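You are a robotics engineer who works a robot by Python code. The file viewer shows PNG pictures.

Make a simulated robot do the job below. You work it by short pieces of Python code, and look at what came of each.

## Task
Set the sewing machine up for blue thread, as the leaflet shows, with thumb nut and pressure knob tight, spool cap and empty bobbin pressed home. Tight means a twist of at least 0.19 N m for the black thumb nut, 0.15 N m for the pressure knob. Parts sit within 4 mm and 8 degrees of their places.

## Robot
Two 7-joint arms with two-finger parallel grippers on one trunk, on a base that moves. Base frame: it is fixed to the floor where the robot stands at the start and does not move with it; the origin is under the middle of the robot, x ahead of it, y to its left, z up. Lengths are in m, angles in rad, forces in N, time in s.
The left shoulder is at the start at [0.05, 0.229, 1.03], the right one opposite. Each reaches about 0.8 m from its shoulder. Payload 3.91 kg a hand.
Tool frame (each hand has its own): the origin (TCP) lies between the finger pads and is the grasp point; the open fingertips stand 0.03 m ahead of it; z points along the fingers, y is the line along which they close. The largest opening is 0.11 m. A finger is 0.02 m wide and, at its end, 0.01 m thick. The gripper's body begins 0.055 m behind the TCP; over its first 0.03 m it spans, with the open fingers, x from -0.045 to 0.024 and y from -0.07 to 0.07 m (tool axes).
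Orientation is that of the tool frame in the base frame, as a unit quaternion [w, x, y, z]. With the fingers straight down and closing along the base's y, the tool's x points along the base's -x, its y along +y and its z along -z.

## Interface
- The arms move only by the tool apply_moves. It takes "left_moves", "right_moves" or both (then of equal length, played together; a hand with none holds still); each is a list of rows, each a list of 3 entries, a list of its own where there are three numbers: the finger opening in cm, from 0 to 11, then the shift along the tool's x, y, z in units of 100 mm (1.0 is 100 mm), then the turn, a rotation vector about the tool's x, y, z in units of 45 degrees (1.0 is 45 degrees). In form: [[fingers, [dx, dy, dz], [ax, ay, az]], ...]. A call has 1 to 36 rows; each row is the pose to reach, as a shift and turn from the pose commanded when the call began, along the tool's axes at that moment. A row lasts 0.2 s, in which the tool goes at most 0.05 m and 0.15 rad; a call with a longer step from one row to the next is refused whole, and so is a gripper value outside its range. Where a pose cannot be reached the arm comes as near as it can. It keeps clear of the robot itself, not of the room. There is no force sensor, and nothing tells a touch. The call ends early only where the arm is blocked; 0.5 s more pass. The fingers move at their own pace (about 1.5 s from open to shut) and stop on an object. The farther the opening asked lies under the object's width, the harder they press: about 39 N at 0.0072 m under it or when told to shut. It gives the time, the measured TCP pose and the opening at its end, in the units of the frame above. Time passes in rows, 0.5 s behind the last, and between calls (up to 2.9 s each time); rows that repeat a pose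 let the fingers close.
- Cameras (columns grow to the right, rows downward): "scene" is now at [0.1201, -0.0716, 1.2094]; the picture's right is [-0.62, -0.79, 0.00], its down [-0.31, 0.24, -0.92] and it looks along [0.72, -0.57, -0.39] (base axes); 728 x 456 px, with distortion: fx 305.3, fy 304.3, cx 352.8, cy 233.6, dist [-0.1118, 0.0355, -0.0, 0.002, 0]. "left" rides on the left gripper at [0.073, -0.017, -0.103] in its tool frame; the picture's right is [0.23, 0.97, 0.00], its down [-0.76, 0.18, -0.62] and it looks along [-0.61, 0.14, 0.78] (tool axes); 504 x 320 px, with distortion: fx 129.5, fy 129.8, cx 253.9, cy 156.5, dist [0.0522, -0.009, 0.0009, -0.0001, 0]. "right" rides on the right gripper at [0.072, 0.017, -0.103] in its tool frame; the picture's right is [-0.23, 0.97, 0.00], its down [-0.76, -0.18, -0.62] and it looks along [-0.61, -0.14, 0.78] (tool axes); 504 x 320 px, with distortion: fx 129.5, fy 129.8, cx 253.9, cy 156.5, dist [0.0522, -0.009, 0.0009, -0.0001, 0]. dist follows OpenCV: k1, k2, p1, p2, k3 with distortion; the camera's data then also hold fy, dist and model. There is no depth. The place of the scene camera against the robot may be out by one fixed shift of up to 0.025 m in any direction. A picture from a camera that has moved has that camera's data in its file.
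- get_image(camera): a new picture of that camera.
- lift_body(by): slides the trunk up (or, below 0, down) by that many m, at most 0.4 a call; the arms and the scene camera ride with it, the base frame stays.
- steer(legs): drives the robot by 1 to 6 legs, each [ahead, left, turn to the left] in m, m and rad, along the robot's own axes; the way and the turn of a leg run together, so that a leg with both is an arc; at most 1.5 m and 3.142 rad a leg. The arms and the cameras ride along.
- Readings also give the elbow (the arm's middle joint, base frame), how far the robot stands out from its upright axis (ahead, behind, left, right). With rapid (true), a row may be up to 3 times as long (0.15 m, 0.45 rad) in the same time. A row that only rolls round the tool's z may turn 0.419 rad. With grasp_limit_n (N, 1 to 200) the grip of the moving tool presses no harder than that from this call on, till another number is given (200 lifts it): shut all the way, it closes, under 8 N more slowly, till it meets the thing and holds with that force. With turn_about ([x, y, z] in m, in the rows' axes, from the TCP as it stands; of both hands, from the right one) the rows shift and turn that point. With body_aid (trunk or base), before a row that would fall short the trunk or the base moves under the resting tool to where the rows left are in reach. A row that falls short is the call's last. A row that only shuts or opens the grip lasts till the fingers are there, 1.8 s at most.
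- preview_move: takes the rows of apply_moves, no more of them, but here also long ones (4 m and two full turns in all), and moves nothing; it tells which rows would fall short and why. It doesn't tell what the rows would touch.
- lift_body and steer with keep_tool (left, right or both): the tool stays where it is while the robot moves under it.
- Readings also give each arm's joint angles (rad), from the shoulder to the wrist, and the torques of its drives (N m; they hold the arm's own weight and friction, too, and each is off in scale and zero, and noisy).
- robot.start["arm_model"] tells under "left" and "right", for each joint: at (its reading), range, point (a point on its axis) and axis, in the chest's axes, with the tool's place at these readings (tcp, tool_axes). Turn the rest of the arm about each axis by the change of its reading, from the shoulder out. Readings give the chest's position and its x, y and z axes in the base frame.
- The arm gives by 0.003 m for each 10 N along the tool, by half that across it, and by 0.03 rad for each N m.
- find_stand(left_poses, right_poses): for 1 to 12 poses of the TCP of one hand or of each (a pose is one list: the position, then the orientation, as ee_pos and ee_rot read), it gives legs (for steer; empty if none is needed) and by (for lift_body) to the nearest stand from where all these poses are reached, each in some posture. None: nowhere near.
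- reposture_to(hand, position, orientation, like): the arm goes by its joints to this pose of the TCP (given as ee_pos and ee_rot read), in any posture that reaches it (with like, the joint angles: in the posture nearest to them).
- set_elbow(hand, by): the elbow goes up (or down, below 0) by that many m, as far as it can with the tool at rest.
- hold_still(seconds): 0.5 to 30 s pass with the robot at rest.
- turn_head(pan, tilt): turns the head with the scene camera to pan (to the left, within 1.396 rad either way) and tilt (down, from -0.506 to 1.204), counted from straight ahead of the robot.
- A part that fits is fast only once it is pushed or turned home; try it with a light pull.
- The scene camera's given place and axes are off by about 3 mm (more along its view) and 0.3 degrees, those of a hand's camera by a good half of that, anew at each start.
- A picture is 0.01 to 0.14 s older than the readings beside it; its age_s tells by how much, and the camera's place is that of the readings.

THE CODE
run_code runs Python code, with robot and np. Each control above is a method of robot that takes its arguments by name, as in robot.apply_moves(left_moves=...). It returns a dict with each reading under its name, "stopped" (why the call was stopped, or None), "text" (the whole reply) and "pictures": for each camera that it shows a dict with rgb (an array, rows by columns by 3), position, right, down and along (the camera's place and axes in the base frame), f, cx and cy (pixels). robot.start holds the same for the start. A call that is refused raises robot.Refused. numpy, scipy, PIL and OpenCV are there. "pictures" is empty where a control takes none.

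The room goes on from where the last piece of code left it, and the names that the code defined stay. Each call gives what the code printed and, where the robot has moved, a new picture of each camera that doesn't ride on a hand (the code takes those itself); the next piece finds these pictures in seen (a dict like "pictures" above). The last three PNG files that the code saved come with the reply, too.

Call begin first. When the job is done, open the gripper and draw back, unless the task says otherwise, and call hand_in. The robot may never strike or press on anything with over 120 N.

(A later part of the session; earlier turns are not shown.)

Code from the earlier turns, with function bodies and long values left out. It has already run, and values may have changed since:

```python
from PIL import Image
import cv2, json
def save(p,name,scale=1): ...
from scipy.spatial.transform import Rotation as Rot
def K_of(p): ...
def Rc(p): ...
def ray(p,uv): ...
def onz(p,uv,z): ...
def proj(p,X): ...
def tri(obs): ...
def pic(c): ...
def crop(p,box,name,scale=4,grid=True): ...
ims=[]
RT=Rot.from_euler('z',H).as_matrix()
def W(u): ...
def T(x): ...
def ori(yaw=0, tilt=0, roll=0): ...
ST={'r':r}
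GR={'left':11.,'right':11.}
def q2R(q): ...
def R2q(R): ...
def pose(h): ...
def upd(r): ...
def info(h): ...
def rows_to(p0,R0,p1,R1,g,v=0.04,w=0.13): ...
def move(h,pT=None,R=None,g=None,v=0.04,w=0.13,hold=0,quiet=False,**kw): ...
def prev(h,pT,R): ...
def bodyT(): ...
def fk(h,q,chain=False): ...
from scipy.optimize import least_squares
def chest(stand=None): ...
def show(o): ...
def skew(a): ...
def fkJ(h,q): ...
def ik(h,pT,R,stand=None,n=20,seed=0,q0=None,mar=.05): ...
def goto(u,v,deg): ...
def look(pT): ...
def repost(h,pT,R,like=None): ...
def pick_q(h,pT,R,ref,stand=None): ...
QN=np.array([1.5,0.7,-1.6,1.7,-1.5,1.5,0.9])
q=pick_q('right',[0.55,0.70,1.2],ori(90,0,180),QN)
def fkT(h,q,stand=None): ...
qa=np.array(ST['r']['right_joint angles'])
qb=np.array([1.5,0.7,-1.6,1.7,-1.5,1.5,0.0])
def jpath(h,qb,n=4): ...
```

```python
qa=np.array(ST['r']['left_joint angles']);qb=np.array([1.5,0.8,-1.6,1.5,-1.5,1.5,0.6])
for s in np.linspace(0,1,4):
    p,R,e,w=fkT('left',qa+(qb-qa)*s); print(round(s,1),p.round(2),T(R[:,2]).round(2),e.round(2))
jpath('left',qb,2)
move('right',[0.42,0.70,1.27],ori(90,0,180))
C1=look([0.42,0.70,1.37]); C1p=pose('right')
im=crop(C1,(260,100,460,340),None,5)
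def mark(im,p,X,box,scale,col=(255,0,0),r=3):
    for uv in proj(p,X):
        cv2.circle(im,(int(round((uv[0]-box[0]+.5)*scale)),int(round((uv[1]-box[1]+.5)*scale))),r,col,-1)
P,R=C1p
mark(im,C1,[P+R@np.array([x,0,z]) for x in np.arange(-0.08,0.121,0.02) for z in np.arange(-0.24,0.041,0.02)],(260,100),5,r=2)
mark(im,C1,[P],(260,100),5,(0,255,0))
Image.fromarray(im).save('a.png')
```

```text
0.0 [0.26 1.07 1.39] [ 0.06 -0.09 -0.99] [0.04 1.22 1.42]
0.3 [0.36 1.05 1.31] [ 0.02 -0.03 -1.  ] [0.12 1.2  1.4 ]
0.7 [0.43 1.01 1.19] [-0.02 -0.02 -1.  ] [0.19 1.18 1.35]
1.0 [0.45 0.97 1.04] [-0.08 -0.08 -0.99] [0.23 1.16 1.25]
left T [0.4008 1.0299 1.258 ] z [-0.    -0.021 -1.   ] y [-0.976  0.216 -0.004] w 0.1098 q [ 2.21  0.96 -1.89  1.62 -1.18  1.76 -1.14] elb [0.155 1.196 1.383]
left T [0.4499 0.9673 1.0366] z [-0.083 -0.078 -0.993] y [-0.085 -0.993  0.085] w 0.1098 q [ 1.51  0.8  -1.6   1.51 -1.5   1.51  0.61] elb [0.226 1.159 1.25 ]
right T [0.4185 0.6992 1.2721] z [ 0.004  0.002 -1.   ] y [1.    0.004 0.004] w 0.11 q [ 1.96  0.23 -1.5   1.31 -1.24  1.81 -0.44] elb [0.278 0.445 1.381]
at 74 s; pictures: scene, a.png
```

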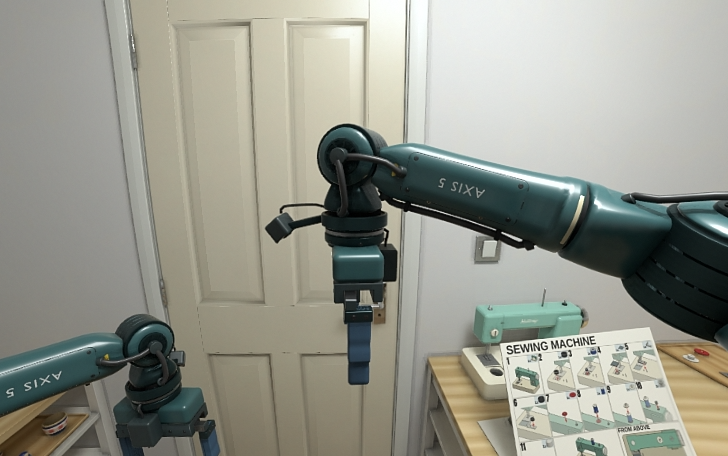

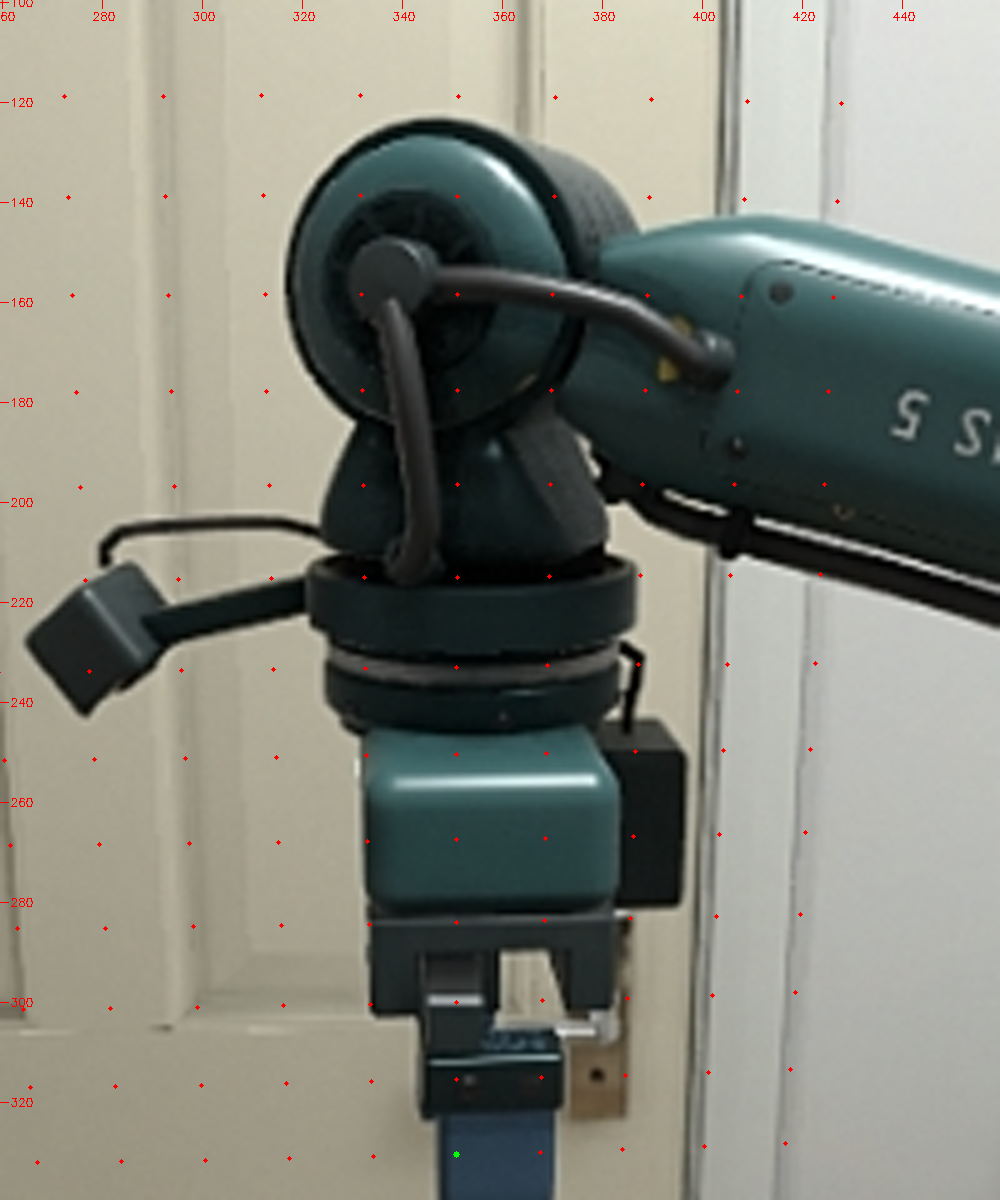

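```python
def step(h,dT=(0,0,0),rvT=(0,0,0),n=1,hold=0,g=None,**kw):
    # relative move in table axes from the commanded pose
    if g is not None: GR[h]=g
    P,R=pose(h); d=R.T@W(dT)*10; rv=R.T@W(rvT)/(np.pi/4)
    rows=[[float(GR[h]),(d*k/n).tolist(),(rv*k/n).tolist()] for k in range(1,n+1)]
    rows+= [rows[-1]]*hold
    return upd(robot.apply_moves(**{h+'_moves':rows},**kw))
def rd(h):
    P,R=pose(h); r=ST['r']; return np.r_[T(P)*1000]
for i in range(5):
    step('right'); print(rd('right').round(1),rd('left').round(1),ST['r']['right_ee_rot'],ST['r']['chest position'],ST['r']['right_joint torques'])
for i in range(6):
    step('right',(0.001,0,0)); print(rd('right').round(1),rd('left').round(1),ST['r']['right_ee_rot'],ST['r']['chest position'])
for i in range(6):
    step('right',(0,0,-0.001)); print(rd('right').round(1),rd('left').round(1),ST['r']['right_ee_rot'],ST['r']['chest position'],ST['r']['right_joint torques'])
```

```text
[ 418.4  699.5 1271.8] [ 449.8  967.7 1036.8] [0.001, 0.812, 0.584, 0.002] [0.1805, 0.704, 1.264] [15.0, 0.86, 4.42, -2.41, 0.03, -0.01, -0.01]
[ 418.4  699.5 1271.8] [ 449.8  967.7 1036.8] [0.001, 0.812, 0.584, 0.002] [0.1805, 0.7041, 1.264] [15.02, 0.84, 4.75, -2.54, 0.01, -0.03, 0.03]
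[ 418.4  699.5 1271.9] [ 449.8  967.6 1036.8] [0.001, 0.812, 0.584, 0.002] [0.1805, 0.7041, 1.264] [15.16, 0.66, 4.58, -2.38, 0.04, -0.06, 0.01]
[ 418.4  699.5 1271.9] [ 449.8  967.6 1036.8] [0.001, 0.812, 0.584, 0.002] [0.1805, 0.7041, 1.264] [14.96, 0.69, 4.73, -2.43, 0.01, -0.04, 0.0]
[ 418.4  699.5 1271.9] [ 449.8  967.6 1036.8] [0.001, 0.812, 0.584, 0.002] [0.1805, 0.7041, 1.264] [14.92, 0.76, 4.56, -2.46, 0.02, 0.02, 0.01]
[ 420.1  698.3 1270.2] [ 449.8  967.6 1036.8] [0.001, 0.812, 0.584, 0.002] [0.1806, 0.704, 1.264]
[ 420.6  699.9 1269.8] [ 449.8  967.6 1036.8] [0.001, 0.812, 0.584, 0.002] [0.1805, 0.7041, 1.264]
[ 422.3  700.1 1271.5] [ 449.8  967.7 1036.8] [0.001, 0.812, 0.584, 0.002] [0.1806, 0.7041, 1.264]
[ 422.4  699.3 1271.3] [ 449.8  967.6 1036.8] [0.001, 0.812, 0.584, 0.002] [0.1806, 0.7041, 1.264]
[ 422.4  699.3 1271.1] [ 449.8  967.7 1036.8] [0.001, 0.812, 0.584, 0.002] [0.1805, 0.7041, 1.264]
[ 424.4  698.8 1268.8] [ 449.9  967.6 1036.8] [0.001, 0.812, 0.584, 0.002] [0.1806, 0.704, 1.264]
[ 425.1  699.1 1269.2] [ 449.8  967.7 1036.8] [0.001, 0.812, 0.584, 0.002] [0.1806, 0.7041, 1.264] [14.62, 1.12, 4.59, -1.91, -0.04, -0.1, 0.07]
[ 425.1  699.  1269.1] [ 449.8  967.7 1036.8] [0.001, 0.812, 0.584, 0.002] [0.1805, 0.7041, 1.264] [14.99, 1.05, 4.65, -2.22, 0.0, -0.06, 0.01]
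[ 424.5  699.1 1267.2] [ 449.8  967.6 1036.8] [0.001, 0.812, 0.584, 0.002] [0.1805, 0.704, 1.264] [14.73, 1.12, 4.47, -1.93, -0.02, -0.13, 0.05]
[ 425.2  698.4 1265.9] [ 449.8  967.6 1036.8] [0.001, 0.812, 0.584, 0.002] [0.1805, 0.704, 1.264] [14.62, 1.12, 4.52, -1.96, -0.04, -0.12, 0.03]
[ 424.5  700.1 1265.2] [ 449.8  967.7 1036.8] [0.001, 0.812, 0.584, 0.002] [0.1805, 0.7041, 1.264] [14.86, 0.59, 4.59, -2.64, -0.04, -0.1, 0.04]
[ 424.3  699.7 1264.2] [ 449.8  967.7 1036.8] [0.001, 0.812, 0.584, 0.002] [0.1806, 0.7041, 1.264] [14.69, 0.93, 4.58, -2.01, -0.03, -0.12, 0.03]
at 81 s; pictures: scene
```

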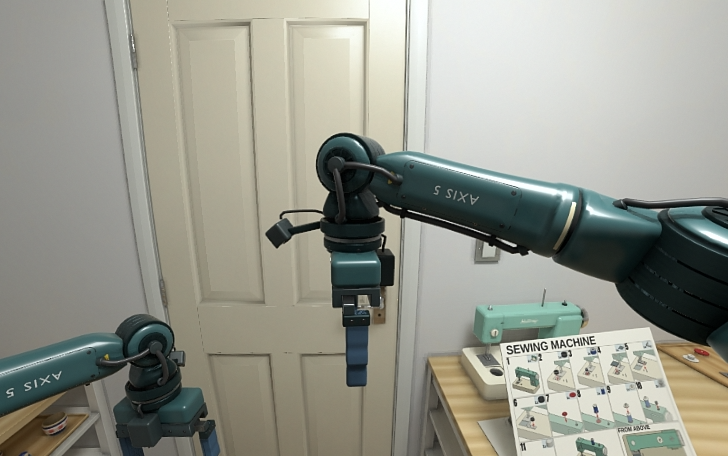

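```python
qa=np.array(ST['r']['left_joint angles']);qb=np.array([0.0,0.22,-0.2,0.5,-1.0,0.3,0.6])
for s in np.linspace(0,1,5):
    p,R,e,w=fkT('left',qa+(qb-qa)*s); print(round(s,1),p.round(2),T(R[:,2]).round(2),e.round(2))
jpath('left',qb,3)
move('right',[0.42,0.52,1.25],ori(0,10,0))
print(ST['r']['stands out'])
```

```text
0.0 [0.45 0.97 1.04] [-0.08 -0.08 -0.99] [0.23 1.16 1.25]
0.2 [0.5  0.88 0.98] [ 0.   -0.57 -0.82] [0.23 1.13 1.16]
0.5 [0.53 0.86 0.89] [ 0.27 -0.79 -0.55] [0.2  1.09 1.07]
0.8 [0.48 0.93 0.72] [ 0.6  -0.61 -0.52] [0.12 1.05 1.  ]
1.0 [0.24 1.02 0.53] [ 0.54 -0.19 -0.82] [0.02 1.02 0.96]
left T [0.5094 0.8633 0.9532] z [ 0.072 -0.687 -0.723] y [ 0.293 -0.678  0.674] w 0.1098 q [ 1.    0.61 -1.13  1.16 -1.32  1.1   0.59] elb [0.224 1.112 1.131]
left T [0.5088 0.8992 0.7902] z [ 0.51  -0.715 -0.478] y [0.733 0.071 0.676] w 0.1098 q [ 0.51  0.43 -0.7   0.84 -1.12  0.69  0.59] elb [0.147 1.069 1.021]
left T [0.2389 1.0149 0.5326] z [ 0.54  -0.188 -0.821] y [0.601 0.769 0.219] w 0.1098 q [-0.    0.23 -0.23  0.5  -0.93  0.3   0.56] elb [0.017 1.019 0.962]
off by 0.0033 0.007
right T [0.4228 0.5197 1.2518] z [ 0.178 -0.005 -0.984] y [ 0.     1.    -0.005] w 0.11 q [ 1.93  0.78 -1.49  1.71 -1.42  1.76 -2.19] elb [0.216 0.29  1.35 ]
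[0.51, 0.295, 0.376, 0.496]
at 89 s; pictures: scene
```

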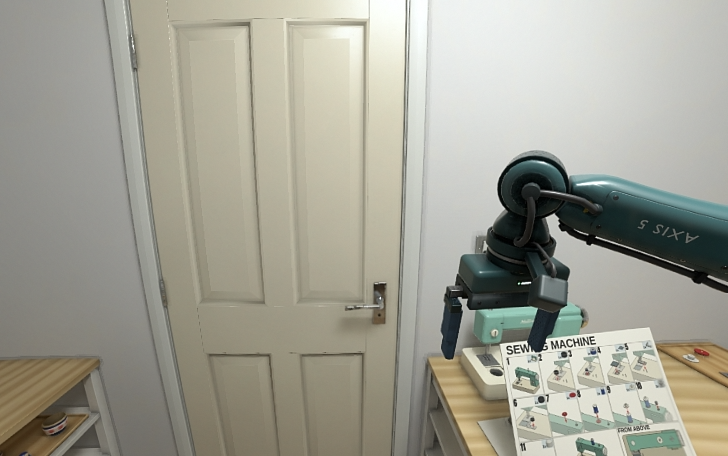

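```python
QPARK=np.array([-0.25,0.22,-0.1,0.3,-1.0,0.1,1.0])
print(fkT('left',QPARK))
jpath('left',QPARK,1)
print(ST['r']['stands out'])
goto(0.10,-0.28,0)
goto(0.22,-0.28,0)
S6=look([0.75,-0.6,0.81]);save(S6,'a.png',2)
info('right')
```

```text
(array([-0.04706128,  1.0914917 ,  0.48258671]), array([[-0.87890576,  0.46258362,  0.11649273],
       [ 0.47071182,  0.8806178 ,  0.05452688],
       [-0.07731341,  0.10279118, -0.99169434]]), array([-0.06073031,  1.01757426,  0.96618051]), array([-0.06471085,  1.07463375,  0.67101265]))
left T [-0.0461  1.0896  0.4837] z [ 0.095  0.086 -0.992] y [0.158 0.982 0.1  ] w 0.1098 q [-0.25  0.24 -0.22  0.3  -0.74  0.09  0.86] elb [-0.057  1.021  0.966]
[0.51, 0.295, 0.438, 0.496]
body (array([ 0.098, -0.298]), np.float64(0.2), 1.2642) [0.509, 0.295, 0.438, 0.496]
STOPPED: stopped in leg 1: the robot was blocked (the scanner: something stands in the base's way); the commanded pose is now the measured one
body (array([ 0.169, -0.289]), np.float64(0.3), 1.2646) [0.51, 0.295, 0.438, 0.496]
right T [ 0.6452 -0.4894  1.2511] z [ 0.177 -0.005 -0.984] y [-0.004  1.    -0.006] w 0.11 q [ 1.93  0.78 -1.49  1.72 -1.42  1.76 -2.18] elb [ 0.439 -0.722  1.348]
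at 106 s; pictures: scene, a.png
```

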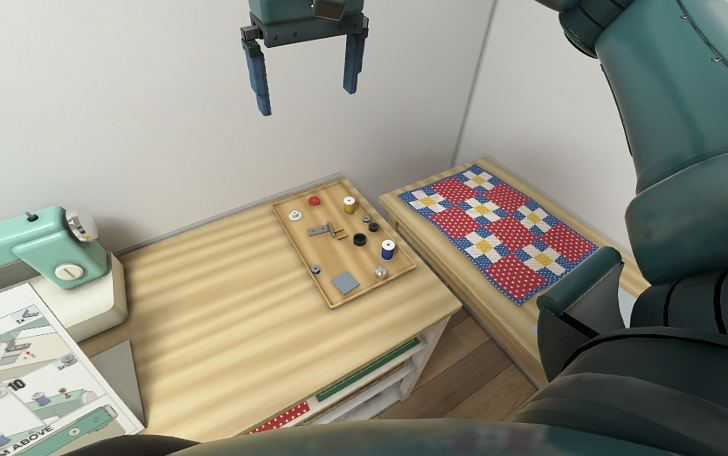

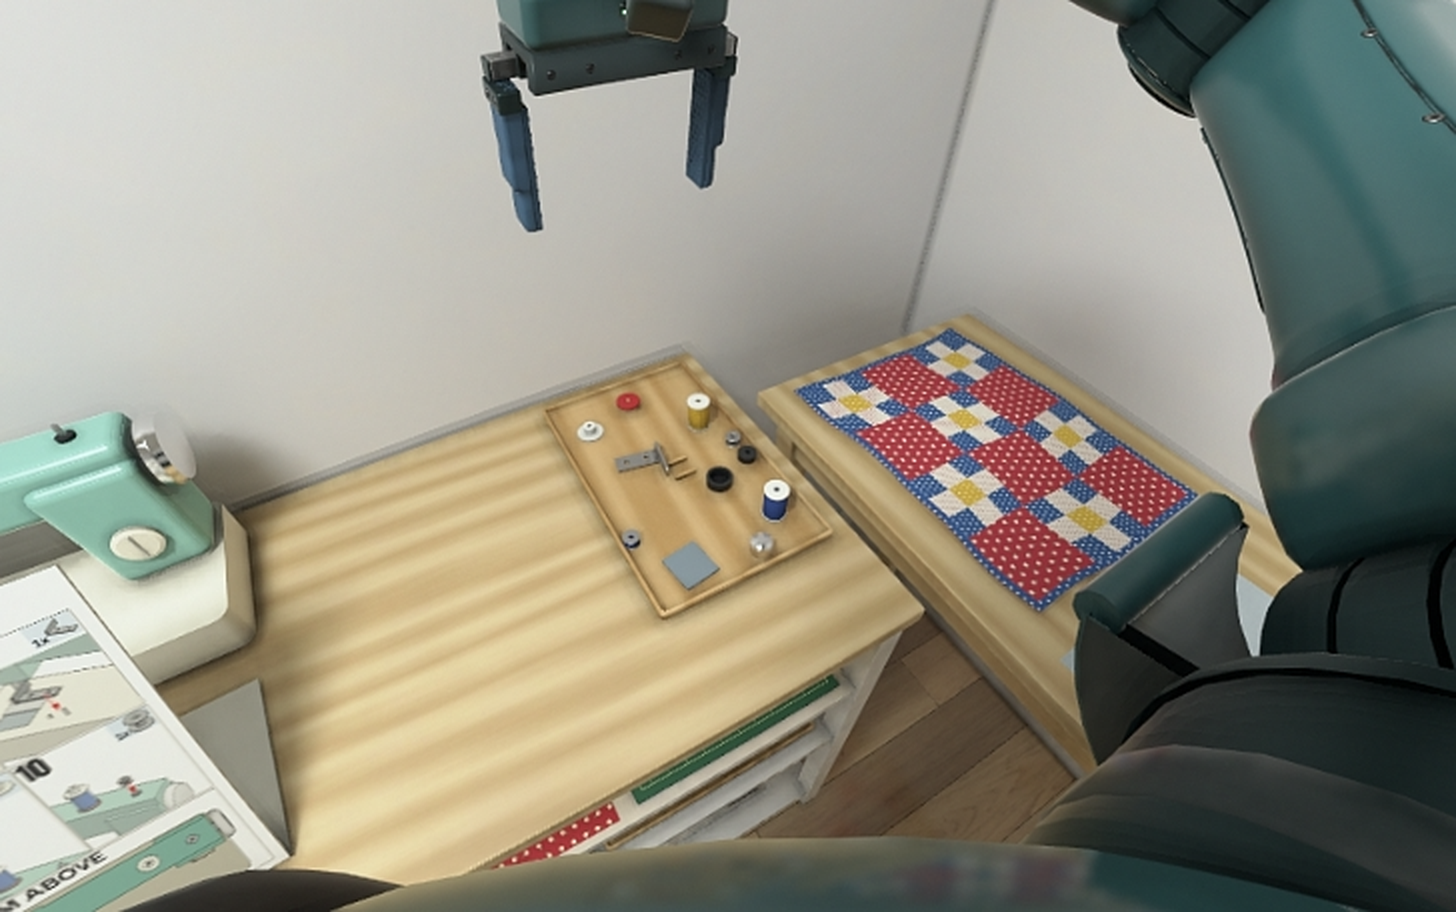

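```python
goto(0.155,-0.38,25)
upd(robot.lift_body(by=-0.08))
TV=[]
def shot(h='right',name=None,box=(100,0,420,190),scale=4):
    p=pic(h); p['pose']=pose(h); p['w']=ST['r'][h+'_gripper_width']
    if name: crop(p,box,name,scale)
    return p
move('right',[0.76,-0.58,1.0],ori(0,0,0))
TV.append(shot(name='a.png'))
move('right',[0.72,-0.60,0.92],ori(0,0,0))
TV.append(shot(name='b.png'))
```

```text
body (array([ 0.154, -0.38 ]), np.float64(25.8), 1.2642) [0.51, 0.295, 0.438, 0.496]
right T [ 0.7608 -0.5802  0.9975] z [-0.     0.002 -1.   ] y [0.    1.    0.002] w 0.11 q [ 1.55  1.24 -1.69  1.55 -1.58  1.43 -2.38] elb [ 0.532 -0.769  1.23 ]
right T [ 0.7195 -0.5996  0.92  ] z [ 0.002  0.002 -1.   ] y [0.    1.    0.002] w 0.11 q [ 1.39  1.32 -1.74  1.67 -1.66  1.22 -2.33] elb [ 0.51  -0.79   1.213]
at 113 s; pictures: scene, a.png, b.png
```

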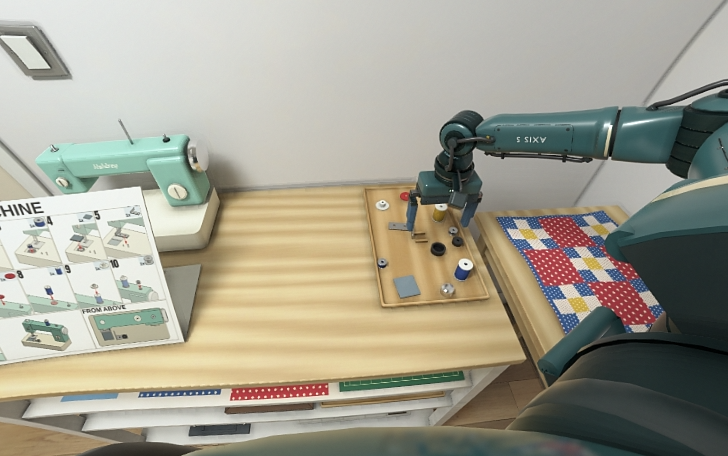

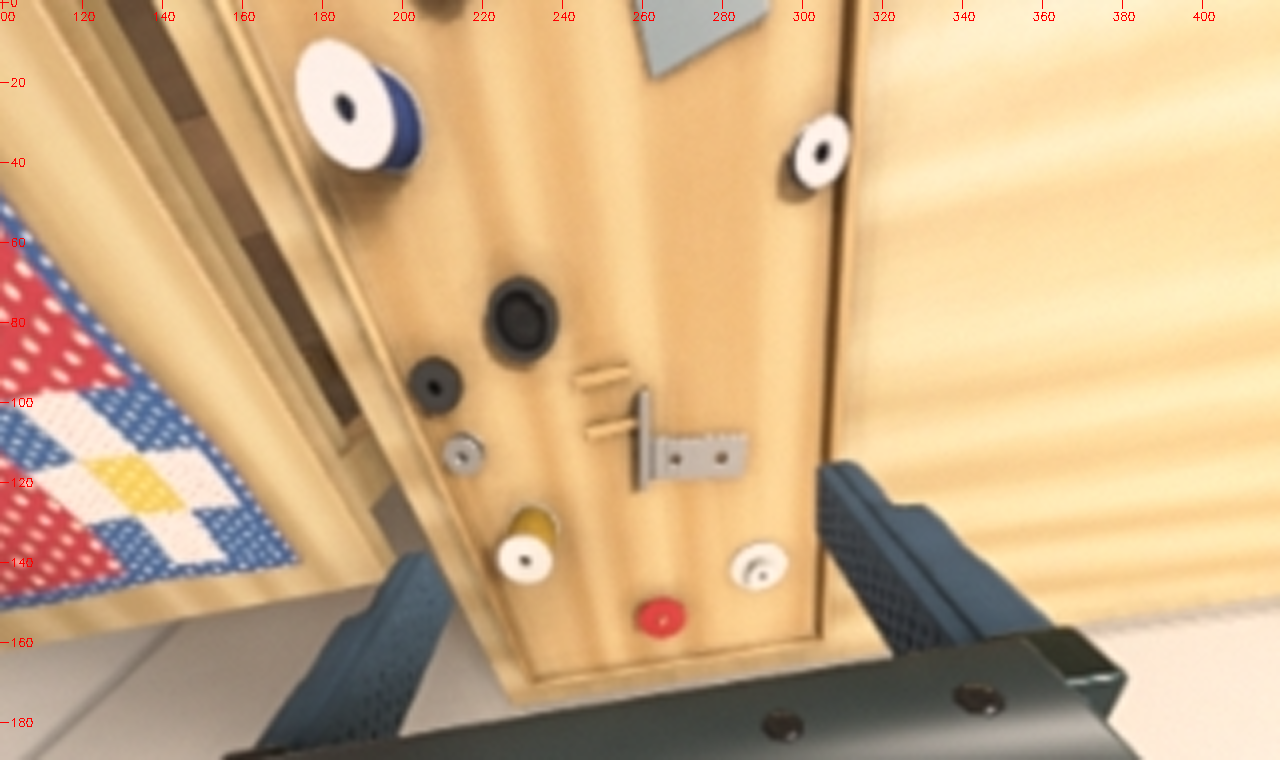

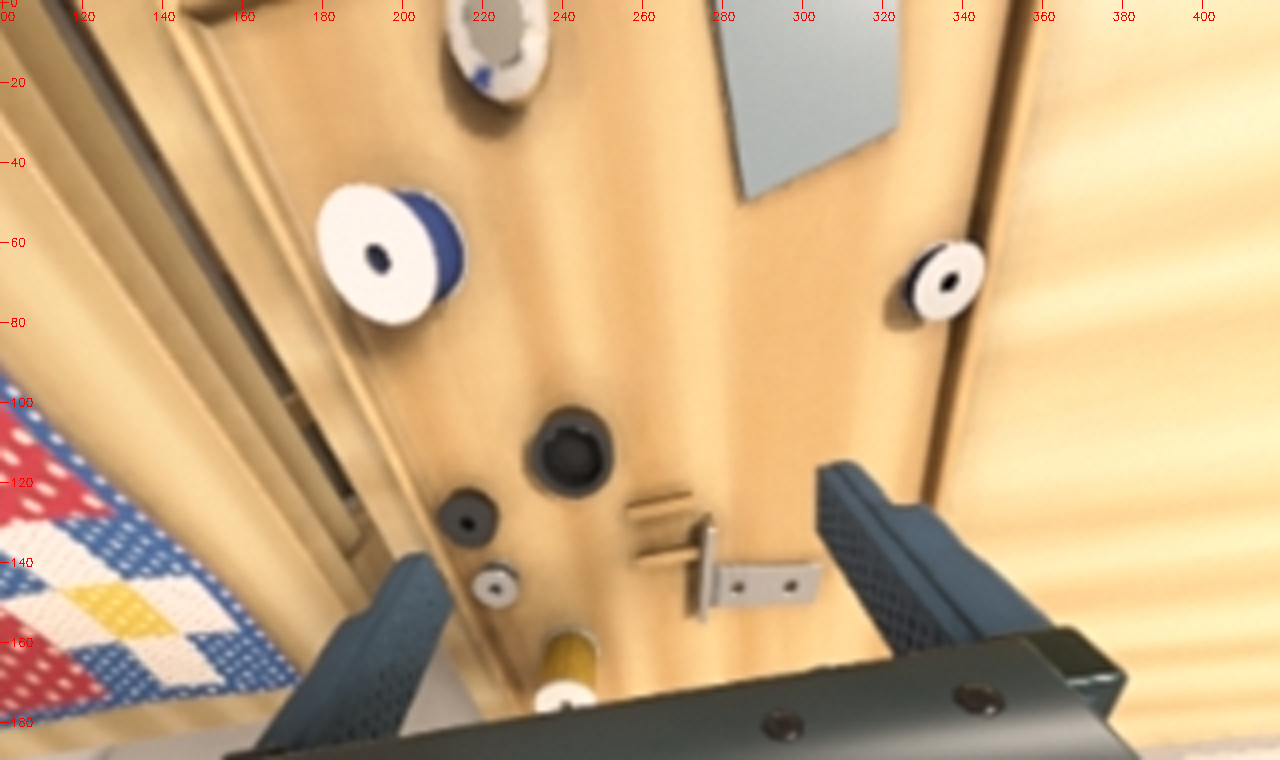

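```python
poses=[([0.66,-0.60,0.93],(0,0,0)),([0.80,-0.60,0.92],(0,0,0)),([0.80,-0.54,0.93],(20,0,0)),([0.78,-0.66,0.93],(-30,0,0)),([0.70,-0.52,0.93],(-30,15,0)),
([0.74,-0.58,0.93],(-60,0,0)),([0.76,-0.60,0.93],(-90,0,0)),([0.70,-0.62,0.93],(-90,15,0)),([0.72,-0.58,0.93],(-135,0,0)),([0.72,-0.58,0.93],(-179,0,0)),([0.66,-0.60,0.93],(-179,10,0)),
([0.72,-0.58,0.94],(-225,0,0)),([0.72,-0.58,0.94],(-260,0,0)),([0.74,-0.58,1.0],(-179,0,0)),([0.74,-0.58,1.0],(-90,0,0)),([0.70,-0.58,0.95],(-10,25,0)),([0.76,-0.58,0.92],(0,30,0)),([0.78,-0.58,0.95],(0,-12,0)),([0.70,-0.62,0.92],(15,15,0))]
for p_,o_ in poses:
    move('right',p_,ori(*o_),quiet=True,hold=1); TV.append(shot()); TV[-1]['cmd']=(p_,o_)
info('right')
def sheet(ps,name,box=(60,0,460,200),cols=4,scale=1):
    t=[cv2.resize(p['rgb'][box[1]:box[3],box[0]:box[2]],None,fx=scale,fy=scale,interpolation=cv2.INTER_CUBIC) for p in ps]
    while len(t)%cols: t.append(t[0]*0)
    Image.fromarray(np.vstack([np.hstack(t[i:i+cols]) for i in range(0,len(t),cols)])).save(name)
sheet(TV,'a.png')
```

```text
off by 0.0035 0.01
off by 0.0031 0.003
off by 0.0032 0.007
off by 0.004 0.006
off by 0.0035 0.005
right T [ 0.7019 -0.6196  0.9206] z [ 0.248  0.065 -0.967] y [-0.263  0.965 -0.002] w 0.11 q [ 1.4   1.53 -1.83  1.91 -1.91  0.96 -2.46] elb [ 0.462 -0.83   1.226]
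at 145 s; pictures: scene, a.png
```

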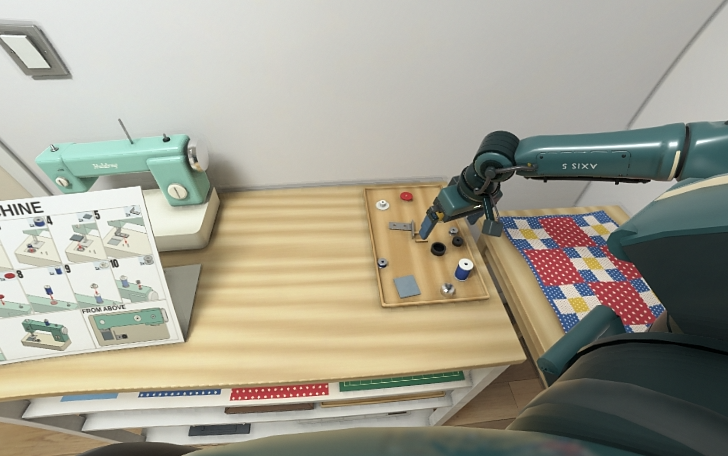

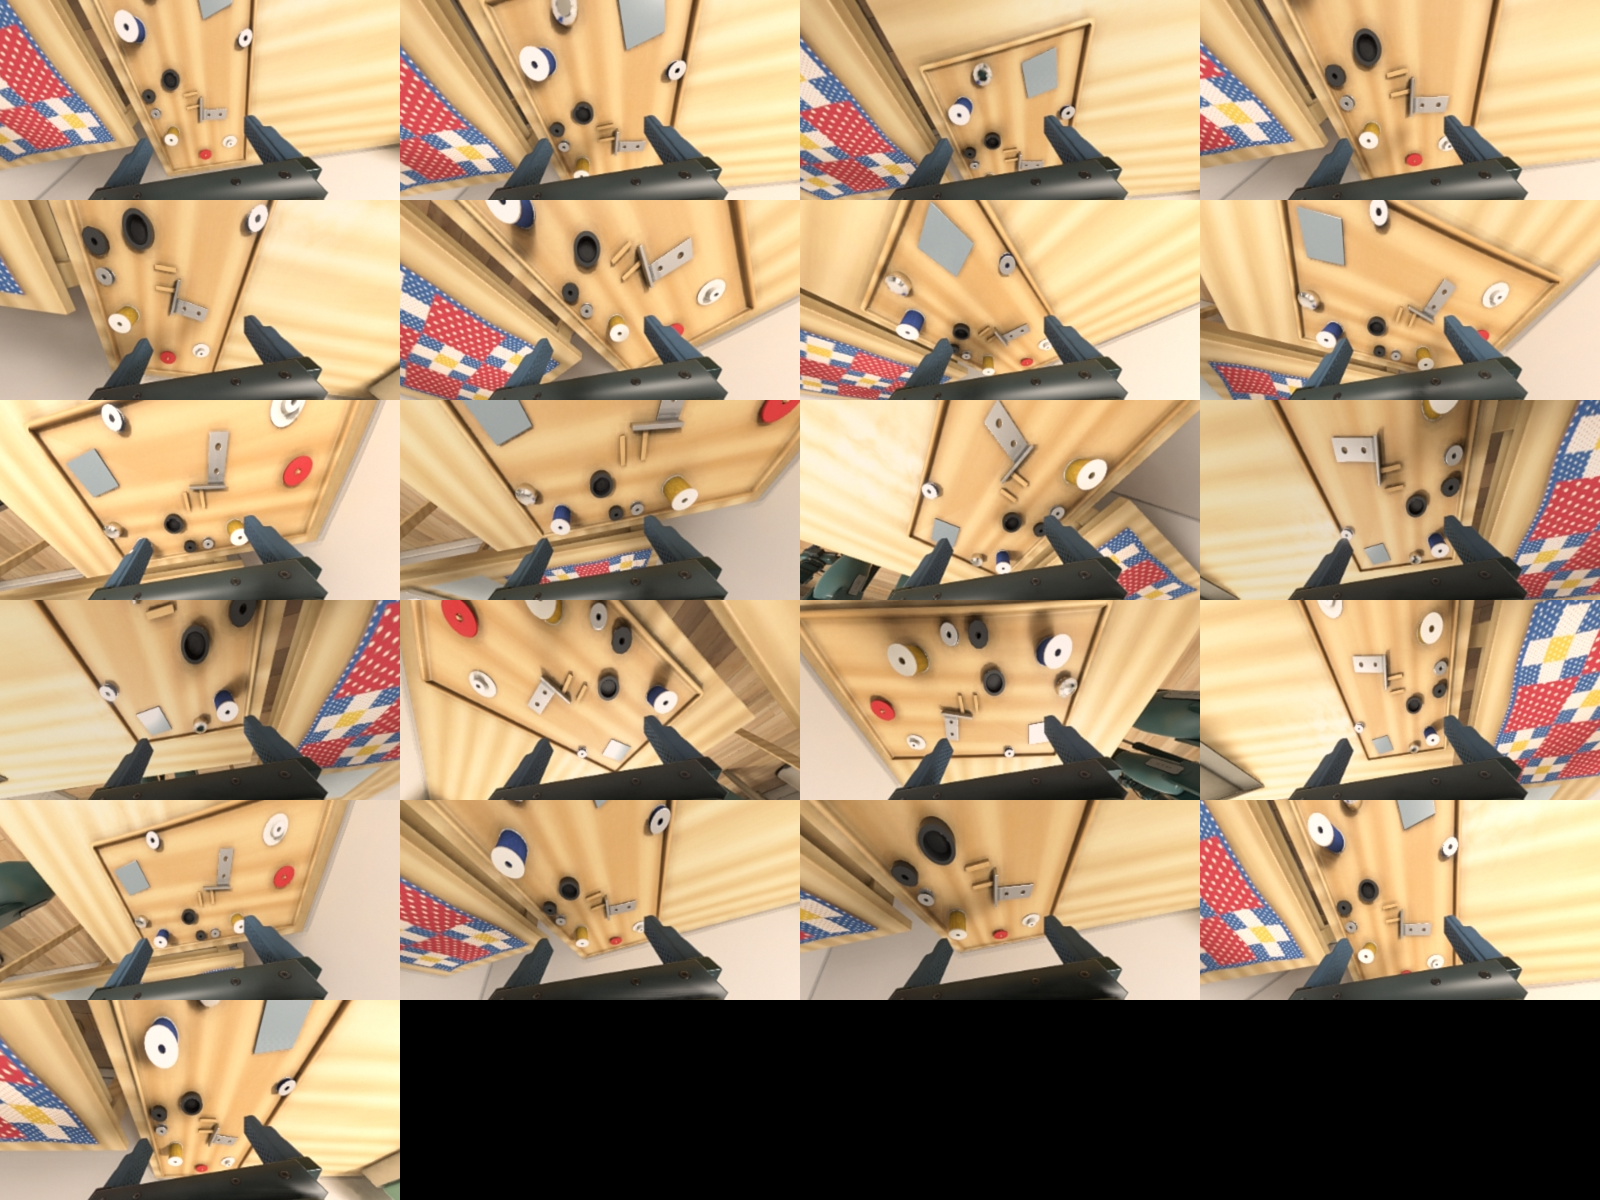

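```python
from scipy import ndimage as ndi
ts=np.array([p['pose'][1].T@(p['position']-p['pose'][0]) for p in TV]); print(ts.mean(0),ts.std(0))
Rs=Rot.from_matrix([p['pose'][1].T@Rc(p) for p in TV]); RCN=Rs.mean().as_matrix(); TCN=ts.mean(0); print(RCN, (Rs*Rs.mean().inv()).as_rotvec().std(0))
def WT(X): return np.atleast_2d(X)@RT.T
def ortho(p,cT,half,res=0.0002):
    # top view of plane z=cT[2]; rows: u decreasing (far at top), cols: v decreasing
    hu,hv=(half,half) if np.isscalar(half) else half
    a=np.arange(-round(hu/res),round(hu/res)+1)*res; b=np.arange(-round(hv/res),round(hv/res)+1)*res
    U,V=np.meshgrid(cT[0]-a,cT[1]-b,indexing='ij')
    X=np.stack([U.ravel(),V.ravel(),np.full(U.size,cT[2])],1)
    uv=fproj(p,WT(X)).reshape(U.shape+(2,)).astype(np.float32)
    return cv2.remap(p['rgb'],uv[...,0],uv[...,1],cv2.INTER_CUBIC),U,V
def cproj(p,Xc):
    x=Xc[:,0]/Xc[:,2];y=Xc[:,1]/Xc[:,2];k1,k2,p1,p2,k3=p['dist'];r2=x*x+y*y;s=1+k1*r2+k2*r2*r2+k3*r2**3
    return np.stack([p['cx']+p['f']*(x*s+2*p1*x*y+p2*(r2+2*x*x)),p['cy']+p['fy']*(y*s+p1*(r2+2*y*y)+2*p2*x*y)],1)
def fproj(p,X): return cproj(p,(np.atleast_2d(X)-p['position'])@Rc(p))
init={'bspool':((185.6,26.3),(193.7,64)),'bbob':((304.8,37.5),(336.6,70)),'ebob':((215,113.3),(223,146.3)),'g1':((268.3,114),(283.8,146)),'g2':((279.8,113.6),(297,145.8)),'nut':((208,96),(216.2,130))}
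FP={}
for n,(a,b) in init.items():
    X,e=tri([(TV[0],a),(TV[1],b)]);FP[n]=T(X);print(n,FP[n].round(4),e)
FP['yspool']=T(onz(TV[0],(230.6,139.6),FP['bspool'][2]))
def darkspot(p,cT,rad=0.0055):
    c=np.array(cT,float)
    for it in range(3):
        im,U,V=ortho(p,c,rad,0.0002); g=im.astype(float).mean(2)
        m=np.hypot(U-c[0],V-c[1])<rad
        hi=np.percentile(g[m],70); lo=g[m].min()
        w=np.clip((hi+lo)/2+0.15*(hi-lo)-g,0,None)*m
        lab,n=ndi.label(w>0)
        if n==0: return None
        l=lab.ravel()[np.argmin(np.where(m,g,999))]; w=w*(lab==l)
        c=np.array([(w*U).sum()/w.sum(),(w*V).sum()/w.sum(),c[2]])
    return c,hi-lo,(w>0).sum()*0.04
def visible(p,X):
    uv=fproj(p,WT(X))[0]
    if not(8<uv[0]<495 and 6<uv[1]<185): return False
    return GM[int(uv[1]),int(uv[0])]==0
GM=np.zeros((320,504),np.uint8)
cv2.fillPoly(GM,[np.array([[160,190],[184,153],[199,135],[209,135],[216,148],[203,182]]),np.array([[301,113],[314,111],[323,123],[334,124],[360,155],[385,165],[385,200],[320,165],[301,131]]),np.array([[130,188],[370,152],[390,320],[100,320]])],1)
OBS=[]
for i,p in enumerate(TV):
    for n,X in FP.items():
        if visible(p,X):
            o=darkspot(p,X,0.007 if n in('bspool','yspool') else 0.0055)
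            if o is not None: OBS.append((i,n,fproj(p,WT(o[0]))[0],o[1],o[2],np.linalg.norm(o[0]-X)))
for n in FP:
    print(n,[(o[0],int(o[3]),int(o[4]),round(o[5]*1000,1)) for o in OBS if o[1]==n])
```

```text
[ 0.07270541  0.01746441 -0.10366128] [0.00083586 0.00095006 0.00087507]
[[-2.27832966e-01 -7.61446782e-01 -6.06869787e-01]
 [ 9.73700225e-01 -1.78100954e-01 -1.42084207e-01]
 [ 1.05474310e-04 -6.23280714e-01  7.81998171e-01]] [0.00150233 0.00139821 0.00122059]
bspool [ 0.6425 -0.6511  0.8392] [array([-0.2, -0. ]), array([0.2, 0. ])]
bbob [ 0.692  -0.4796  0.8122] [array([ 0.2, -0.3]), array([-0.3,  0.3])]
ebob [ 0.7726 -0.6736  0.8102] [array([-0.2,  0. ]), array([ 0.2, -0. ])]
g1 [ 0.8041 -0.5561  0.8034] [array([-0.,  0.]), array([ 0., -0.])]
g2 [ 0.8091 -0.5303  0.8041] [array([-0.1,  0. ]), array([ 0.1, -0. ])]
nut [ 0.7358 -0.6716  0.8124] [array([-0.1,  0. ]), array([ 0.1, -0. ])]
bspool [(0, 206, 37, np.float64(0.6)), (1, 212, 36, np.float64(0.2)), (2, 195, 34, np.float64(4.0)), (6, 140, 35, np.float64(5.3)), (7, 175, 33, np.float64(4.0)), (9, 187, 35, np.float64(3.2)), (10, 154, 35, np.float64(6.0)), (11, 175, 38, np.float64(6.9)), (12, 201, 34, np.float64(4.9)), (13, 215, 36, np.float64(5.6)), (14, 207, 39, np.float64(5.5)), (15, 170, 39, np.float64(6.0)), (16, 144, 39, np.float64(2.9)), (17, 192, 35, np.float64(3.6)), (19, 219, 34, np.float64(2.7)), (20, 207, 39, np.float64(4.7))]
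bbob [(0, 216, 29, np.float64(0.6)), (1, 234, 24, np.float64(0.7)), (2, 178, 25, np.float64(2.2)), (4, 160, 30, np.float64(2.2)), (6, 144, 27, np.float64(0.9)), (7, 225, 31, np.float64(0.5)), (8, 174, 29, np.float64(1.3)), (10, 156, 26, np.float64(1.5)), (11, 91, 29, np.float64(2.2)), (12, 111, 27, np.float64(1.2)), (13, 100, 28, np.float64(1.7)), (14, 128, 27, np.float64(1.4)), (15, 96, 27, np.float64(1.9)), (16, 200, 29, np.float64(2.2)), (17, 193, 25, np.float64(2.4)), (19, 173, 25, np.float64(0.7)), (20, 202, 27, np.float64(4.0))]
ebob [(0, 68, 26, np.float64(1.3)), (1, 96, 28, np.float64(1.3)), (2, 69, 30, np.float64(3.3)), (3, 109, 23, np.float64(0.5)), (4, 114, 24, np.float64(1.2)), (5, 114, 26, np.float64(0.6)), (6, 50, 32, np.float64(3.6)), (7, 79, 26, np.float64(2.3)), (8, 106, 27, np.float64(0.6)), (9, 95, 26, np.float64(1.4)), (10, 114, 26, np.float64(2.2)), (11, 117, 25, np.float64(2.3)), (13, 154, 26, np.float64(1.6)), (14, 162, 25, np.float64(2.7)), (15, 128, 26, np.float64(2.7)), (16, 65, 28, np.float64(1.6)), (17, 53, 29, np.float64(3.1)), (18, 104, 27, np.float64(5.3)), (19, 89, 27, np.float64(0.4)), (20, 91, 27, np.float64(4.4))]
g1 [(0, 79, 30, np.float64(1.0)), (1, 84, 32, np.float64(1.4)), (2, 55, 27, np.float64(3.0)), (3, 107, 29, np.float64(1.3)), (4, 80, 30, np.float64(1.7)), (5, 133, 30, np.float64(0.9)), (6, 72, 30, np.float64(2.9)), (7, 79, 32, np.float64(1.9)), (8, 95, 30, np.float64(0.4)), (10, 103, 33, np.float64(1.6)), (11, 137, 34, np.float64(2.4)), (13, 135, 31, np.float64(2.3)), (14, 117, 29, np.float64(2.2)), (15, 125, 32, np.float64(2.7)), (16, 71, 29, np.float64(1.7)), (17, 76, 30, np.float64(2.9)), (18, 93, 29, np.float64(4.7)), (19, 90, 28, np.float64(0.3)), (20, 61, 30, np.float64(5.3))]
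g2 [(0, 74, 35, np.float64(1.2)), (1, 96, 33, np.float64(1.0)), (3, 103, 38, np.float64(1.2)), (4, 91, 36, np.float64(1.5)), (5, 132, 40, np.float64(0.7)), (6, 82, 33, np.float64(2.0)), (7, 85, 40, np.float64(1.7)), (8, 120, 39, np.float64(0.5)), (10, 110, 42, np.float64(1.6)), (11, 137, 39, np.float64(2.4)), (13, 121, 38, np.float64(1.8)), (14, 114, 32, np.float64(2.0)), (15, 122, 40, np.float64(2.3)), (16, 75, 37, np.float64(1.8)), (17, 74, 32, np.float64(2.6)), (18, 95, 34, np.float64(4.5)), (19, 93, 34, np.float64(0.3)), (20, 48, 33, np.float64(4.3))]
nut [(0, 49, 33, np.float64(1.0)), (1, 52, 31, np.float64(1.2)), (2, 36, 31, np.float64(3.4)), (3, 62, 36, np.float64(1.0)), (4, 57, 36, np.float64(1.2)), (5, 58, 33, np.float64(1.0)), (7, 40, 30, np.float64(2.8)), (8, 47, 30, np.float64(1.2)), (9, 46, 31, np.float64(1.7)), (10, 52, 31, np.float64(3.0)), (11, 58, 33, np.float64(3.2)), (13, 68, 36, np.float64(2.2)), (14, 62, 30, np.float64(3.7)), (15, 64, 30, np.float64(3.4)), (16, 37, 30, np.float64(2.1)), (17, 42, 29, np.float64(3.3)), (18, 46, 34, np.float64(4.8)), (19, 61, 30, np.float64(1.2)), (20, 53, 31, np.float64(4.1))]
yspool [(0, 142, 39, np.float64(0.6)), (3, 170, 35, np.float64(0.5)), (4, 162, 36, np.float64(0.4)), (5, 179, 33, np.float64(1.3)), (6, 49, 53, np.float64(8.2)), (7, 128, 38, np.float64(4.5)), (8, 165, 33, np.float64(3.0)), (9, 147, 41, np.float64(3.4)), (10, 184, 38, np.float64(4.1)), (14, 166, 37, np.float64(4.2)), (15, 183, 41, np.float64(5.3)), (17, 74, 48, np.float64(5.4)), (18, 110, 43, np.float64(10.0)), (19, 159, 36, np.float64(1.2)), (20, 94, 44, np.float64(8.9))]
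at 145 s; pictures: none, as the robot has not moved
```

```python
def toolpose_avg(p):
    # average of ee reading and that implied by the camera reading
    R2_=Rc(p)@RCN.T; R=Rot.from_matrix([p['pose'][1],R2_]).mean([1,2]).as_matrix()
    P2=p['position']-R@TCN
    return (P2+p['pose'][0])/2,R
TCN=np.array([0.0724,0.0172,-0.1034]) if False else TCN
names=list(FP)
def ba(views,obs,FP0,he0=np.zeros(6),free_he=True,intr=False,sp=0.0005,sr=0.001,spx=0.2):
    names=list(FP0); nv=len(views); TP=[toolpose_avg(p) for p in views]
    oi=np.array([o[0] for o in obs]); on=np.array([names.index(o[1]) for o in obs]); ouv=np.array([o[2] for o in obs])
    P0=np.array([t[0] for t in TP]); R0=np.array([t[1] for t in TP])
    def f(x):
        he=x[:6] if free_he else he0; X=WT(x[10:10+3*len(names)].reshape(-1,3)); d=x[10+3*len(names):].reshape(nv,6)
        R=R0@Rot.from_rotvec(d[:,3:]).as_matrix(); C=P0+d[:,:3]+R@(TCN+he[:3]); RC=R@RCN@Rot.from_rotvec(he[3:]).as_matrix()
        Xc=np.einsum('nij,ni->nj',RC[oi],X[on]-C[oi])
        pp=dict(views[0]); 
        if intr: pp['f']=pp['f']*(1+x[6]);pp['fy']=pp['fy']*(1+x[7]);pp['cx']+=x[8]*100;pp['cy']+=x[9]*100
        e=(cproj(pp,Xc)-ouv).ravel()/spx
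        return np.r_[e,(d[:,:3]/sp).ravel(),(d[:,3:]/sr).ravel(),x[:3]/0.005,x[3:6]/0.01,x[6:10]/0.02]
    x0=np.r_[he0,np.zeros(4),np.ravel([FP0[n] for n in names]),np.zeros(6*nv)]
    o=least_squares(f,x0,loss='soft_l1',f_scale=1.5,x_scale=0.001)
    x=o.x; e=o.fun[:2*len(obs)].reshape(-1,2)*spx; d=x[10+3*len(names):].reshape(nv,6)
    return x[:10],dict(zip(names,x[10:10+3*len(names)].reshape(-1,3))),d,e,o
ob=[o for o in OBS if o[4]<45]
for intr in (False,True):
    he,FP1,d,e,o=ba(TV,ob,FP,intr=intr)
    print('cost',o.cost,'he',(he*1000).round(2),'rms',e.std(0),np.median(np.abs(e)));print({n:v.round(4) for n,v in FP1.items()});print((d*1000).round(1).T)
```

```text
cost 45.716317588539724 he [ 0.34  0.47 -0.86 -0.44 -4.14 -1.54  0.    0.   -0.   -0.  ] rms [0.09244206 0.09430919] 0.05366785017325526
{'bspool': array([ 0.6428, -0.6479,  0.8478]), 'bbob': array([ 0.6918, -0.4803,  0.8153]), 'ebob': array([ 0.7714, -0.672 ,  0.8152]), 'g1': array([ 0.8026, -0.5561,  0.8079]), 'g2': array([ 0.8078, -0.5306,  0.8079]), 'nut': array([ 0.7346, -0.6698,  0.8183]), 'yspool': array([ 0.8249, -0.6498,  0.8479])}
[[-0.6  0.2 -0.   0.2 -0.4  0.3  0.3 -0.6 -0.3 -0.   0.1  0.2 -0.2  0.2
   0.5 -0.3  0.1 -0.1 -0.1  0.6 -0.2]
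 [ 0.4  0.5  0.2 -0.1 -1.2  0.2 -0.3 -0.2  0.  -0.2 -0.7  0.4  0.   0.4
  -0.5 -0.3  0.5 -0.4  0.7  0.7 -0.3]
 [ 0.1 -0.3  0.1 -0.5 -0.2 -0.1 -0.3 -0.8  0.6  0.2  0.9 -0.1 -0.1 -0.4
   0.7  0.1  0.4  0.7 -0.3 -0.2 -0.3]
 [-0.  -0.2 -0.   0.1  0.5 -0.2 -0.1  0.3  0.3  0.  -0.2  0.1 -0.1  0.
   0.2 -0.4  0.1  0.2 -0.2 -0.5  0.1]
 [ 0.3 -0.1 -0.2 -0.1  0.2 -0.   0.   0.   0.2 -0.1  0.   0.1 -0.1 -0.1
   0.1 -0.1  0.3 -0.5  0.1 -0.1 -0. ]
 [ 0.6  0.1 -0.1 -0.3 -0.1 -0.2 -0.5 -0.9  0.6 -0.2  0.4  1.  -0.   0.9
  -0.9 -0.1 -0.  -0.2  0.1 -0.3  0.2]]
cost 40.2301650327539 he [ 0.25  0.15  0.15  3.56 -4.9  -1.78 -3.39 -1.83 -3.21 -8.46] rms [0.08049877 0.08576816] 0.04705345595864685
{'bspool': array([ 0.6427, -0.648 ,  0.8478]), 'bbob': array([ 0.6918, -0.4802,  0.8153]), 'ebob': array([ 0.7716, -0.6721,  0.8153]), 'g1': array([ 0.8027, -0.556 ,  0.8081]), 'g2': array([ 0.8079, -0.5305,  0.8081]), 'nut': array([ 0.7346, -0.6699,  0.8184]), 'yspool': array([ 0.825 , -0.6498,  0.848 ])}
[[-0.5  0.1 -0.2  0.3 -0.3  0.4  0.3 -0.6 -0.2  0.   0.2  0.2 -0.3  0.2
   0.5 -0.3 -0.  -0.1  0.   0.6 -0.3]
 [ 0.3  0.5  0.2 -0.1 -1.1  0.2 -0.2 -0.2 -0.  -0.1 -0.7  0.3 -0.   0.3
  -0.5 -0.2  0.5 -0.4  0.7  0.7 -0.3]
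 [-0.1 -0.2  0.2 -0.5 -0.2  0.1 -0.2 -0.9  0.5  0.4  1.  -0.  -0.1 -0.4
   0.8 -0.   0.2  0.7 -0.2 -0.3 -0.2]
 [-0.  -0.2 -0.   0.1  0.4 -0.2 -0.1  0.3  0.2  0.  -0.2  0.1 -0.1  0.1
   0.2 -0.3  0.2  0.2 -0.2 -0.5  0.1]
 [ 0.2 -0.  -0.1 -0.1  0.1 -0.   0.1 -0.   0.1 -0.1 -0.   0.1 -0.1 -0.1
   0.1 -0.1  0.3 -0.4  0.1 -0.2  0.1]
 [ 0.7  0.1 -0.1 -0.4 -0.3 -0.2 -0.3 -0.7  0.6 -0.2  0.3  0.9 -0.1  0.9
  -1.1 -0.1  0.1 -0.1  0.1 -0.3  0.3]]
at 145 s; pictures: none, as the robot has not moved
```

```python
he,FP1,d,e,o=ba(TV,ob,FP,intr=False)
HE=he[:6].copy(); TC=TCN+HE[:3]; RCC=RCN@Rot.from_rotvec(HE[3:]).as_matrix()
def fixp(p,dd=np.zeros(6)):
    P,R=toolpose_avg(p); R=R@Rot.from_rotvec(dd[3:]).as_matrix(); P=P+dd[:3]
    return withpose(p,P,R)
def withpose(p,P,R):
    q=dict(p); RC=R@RCC
    q['position']=P+R@TC; q['right'],q['down'],q['along']=RC.T; q['tool']=(P,R); return q
TVf=[fixp(p,d[i]) for i,p in enumerate(TV)]
def oview(ps,cT,half,res=0.0001,name=None,tick=0.005):
    ims=[ortho(p,cT,half,res) for p in ps]
    im=np.mean([i[0] for i in ims],0).astype(np.uint8); U,V=ims[0][1:]
    im=np.ascontiguousarray(im)
    for u in np.arange(np.ceil(U.min()/tick)*tick,U.max(),tick):
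        y=int(round((U.max()-u)/res)); cv2.line(im,(0,y),(6,y),(255,0,0),1); cv2.putText(im,'%d'%round(u*1000),(8,y+4),0,.35,(255,0,0),1)
    for v in np.arange(np.ceil(V.min()/tick)*tick,V.max(),tick):
        x=int(round((V.max()-v)/res)); cv2.line(im,(x,0),(x,6),(255,0,0),1); cv2.putText(im,'%d'%round(v*1000),(x-12,17),0,.35,(255,0,0),1)
    if name: Image.fromarray(im).save(name)
    return im
def vis(X,r=0.02,views=None): return [p for p in (views or TVf) if all(visible(p,np.array(X)+np.array(d_)*r) for d_ in [(1,0,0),(-1,0,0),(0,1,0),(0,-1,0),(0,0,0)])]
oview([TVf[0]],[0.79,-0.59,0.808],(0.17,0.13),0.0003,'a.png',0.02)
oview([TVf[2]],[0.66,-0.59,0.808],(0.1,0.13),0.0002,'b.png',0.02)
```

```text
at 145 s; pictures: a.png, b.png
```

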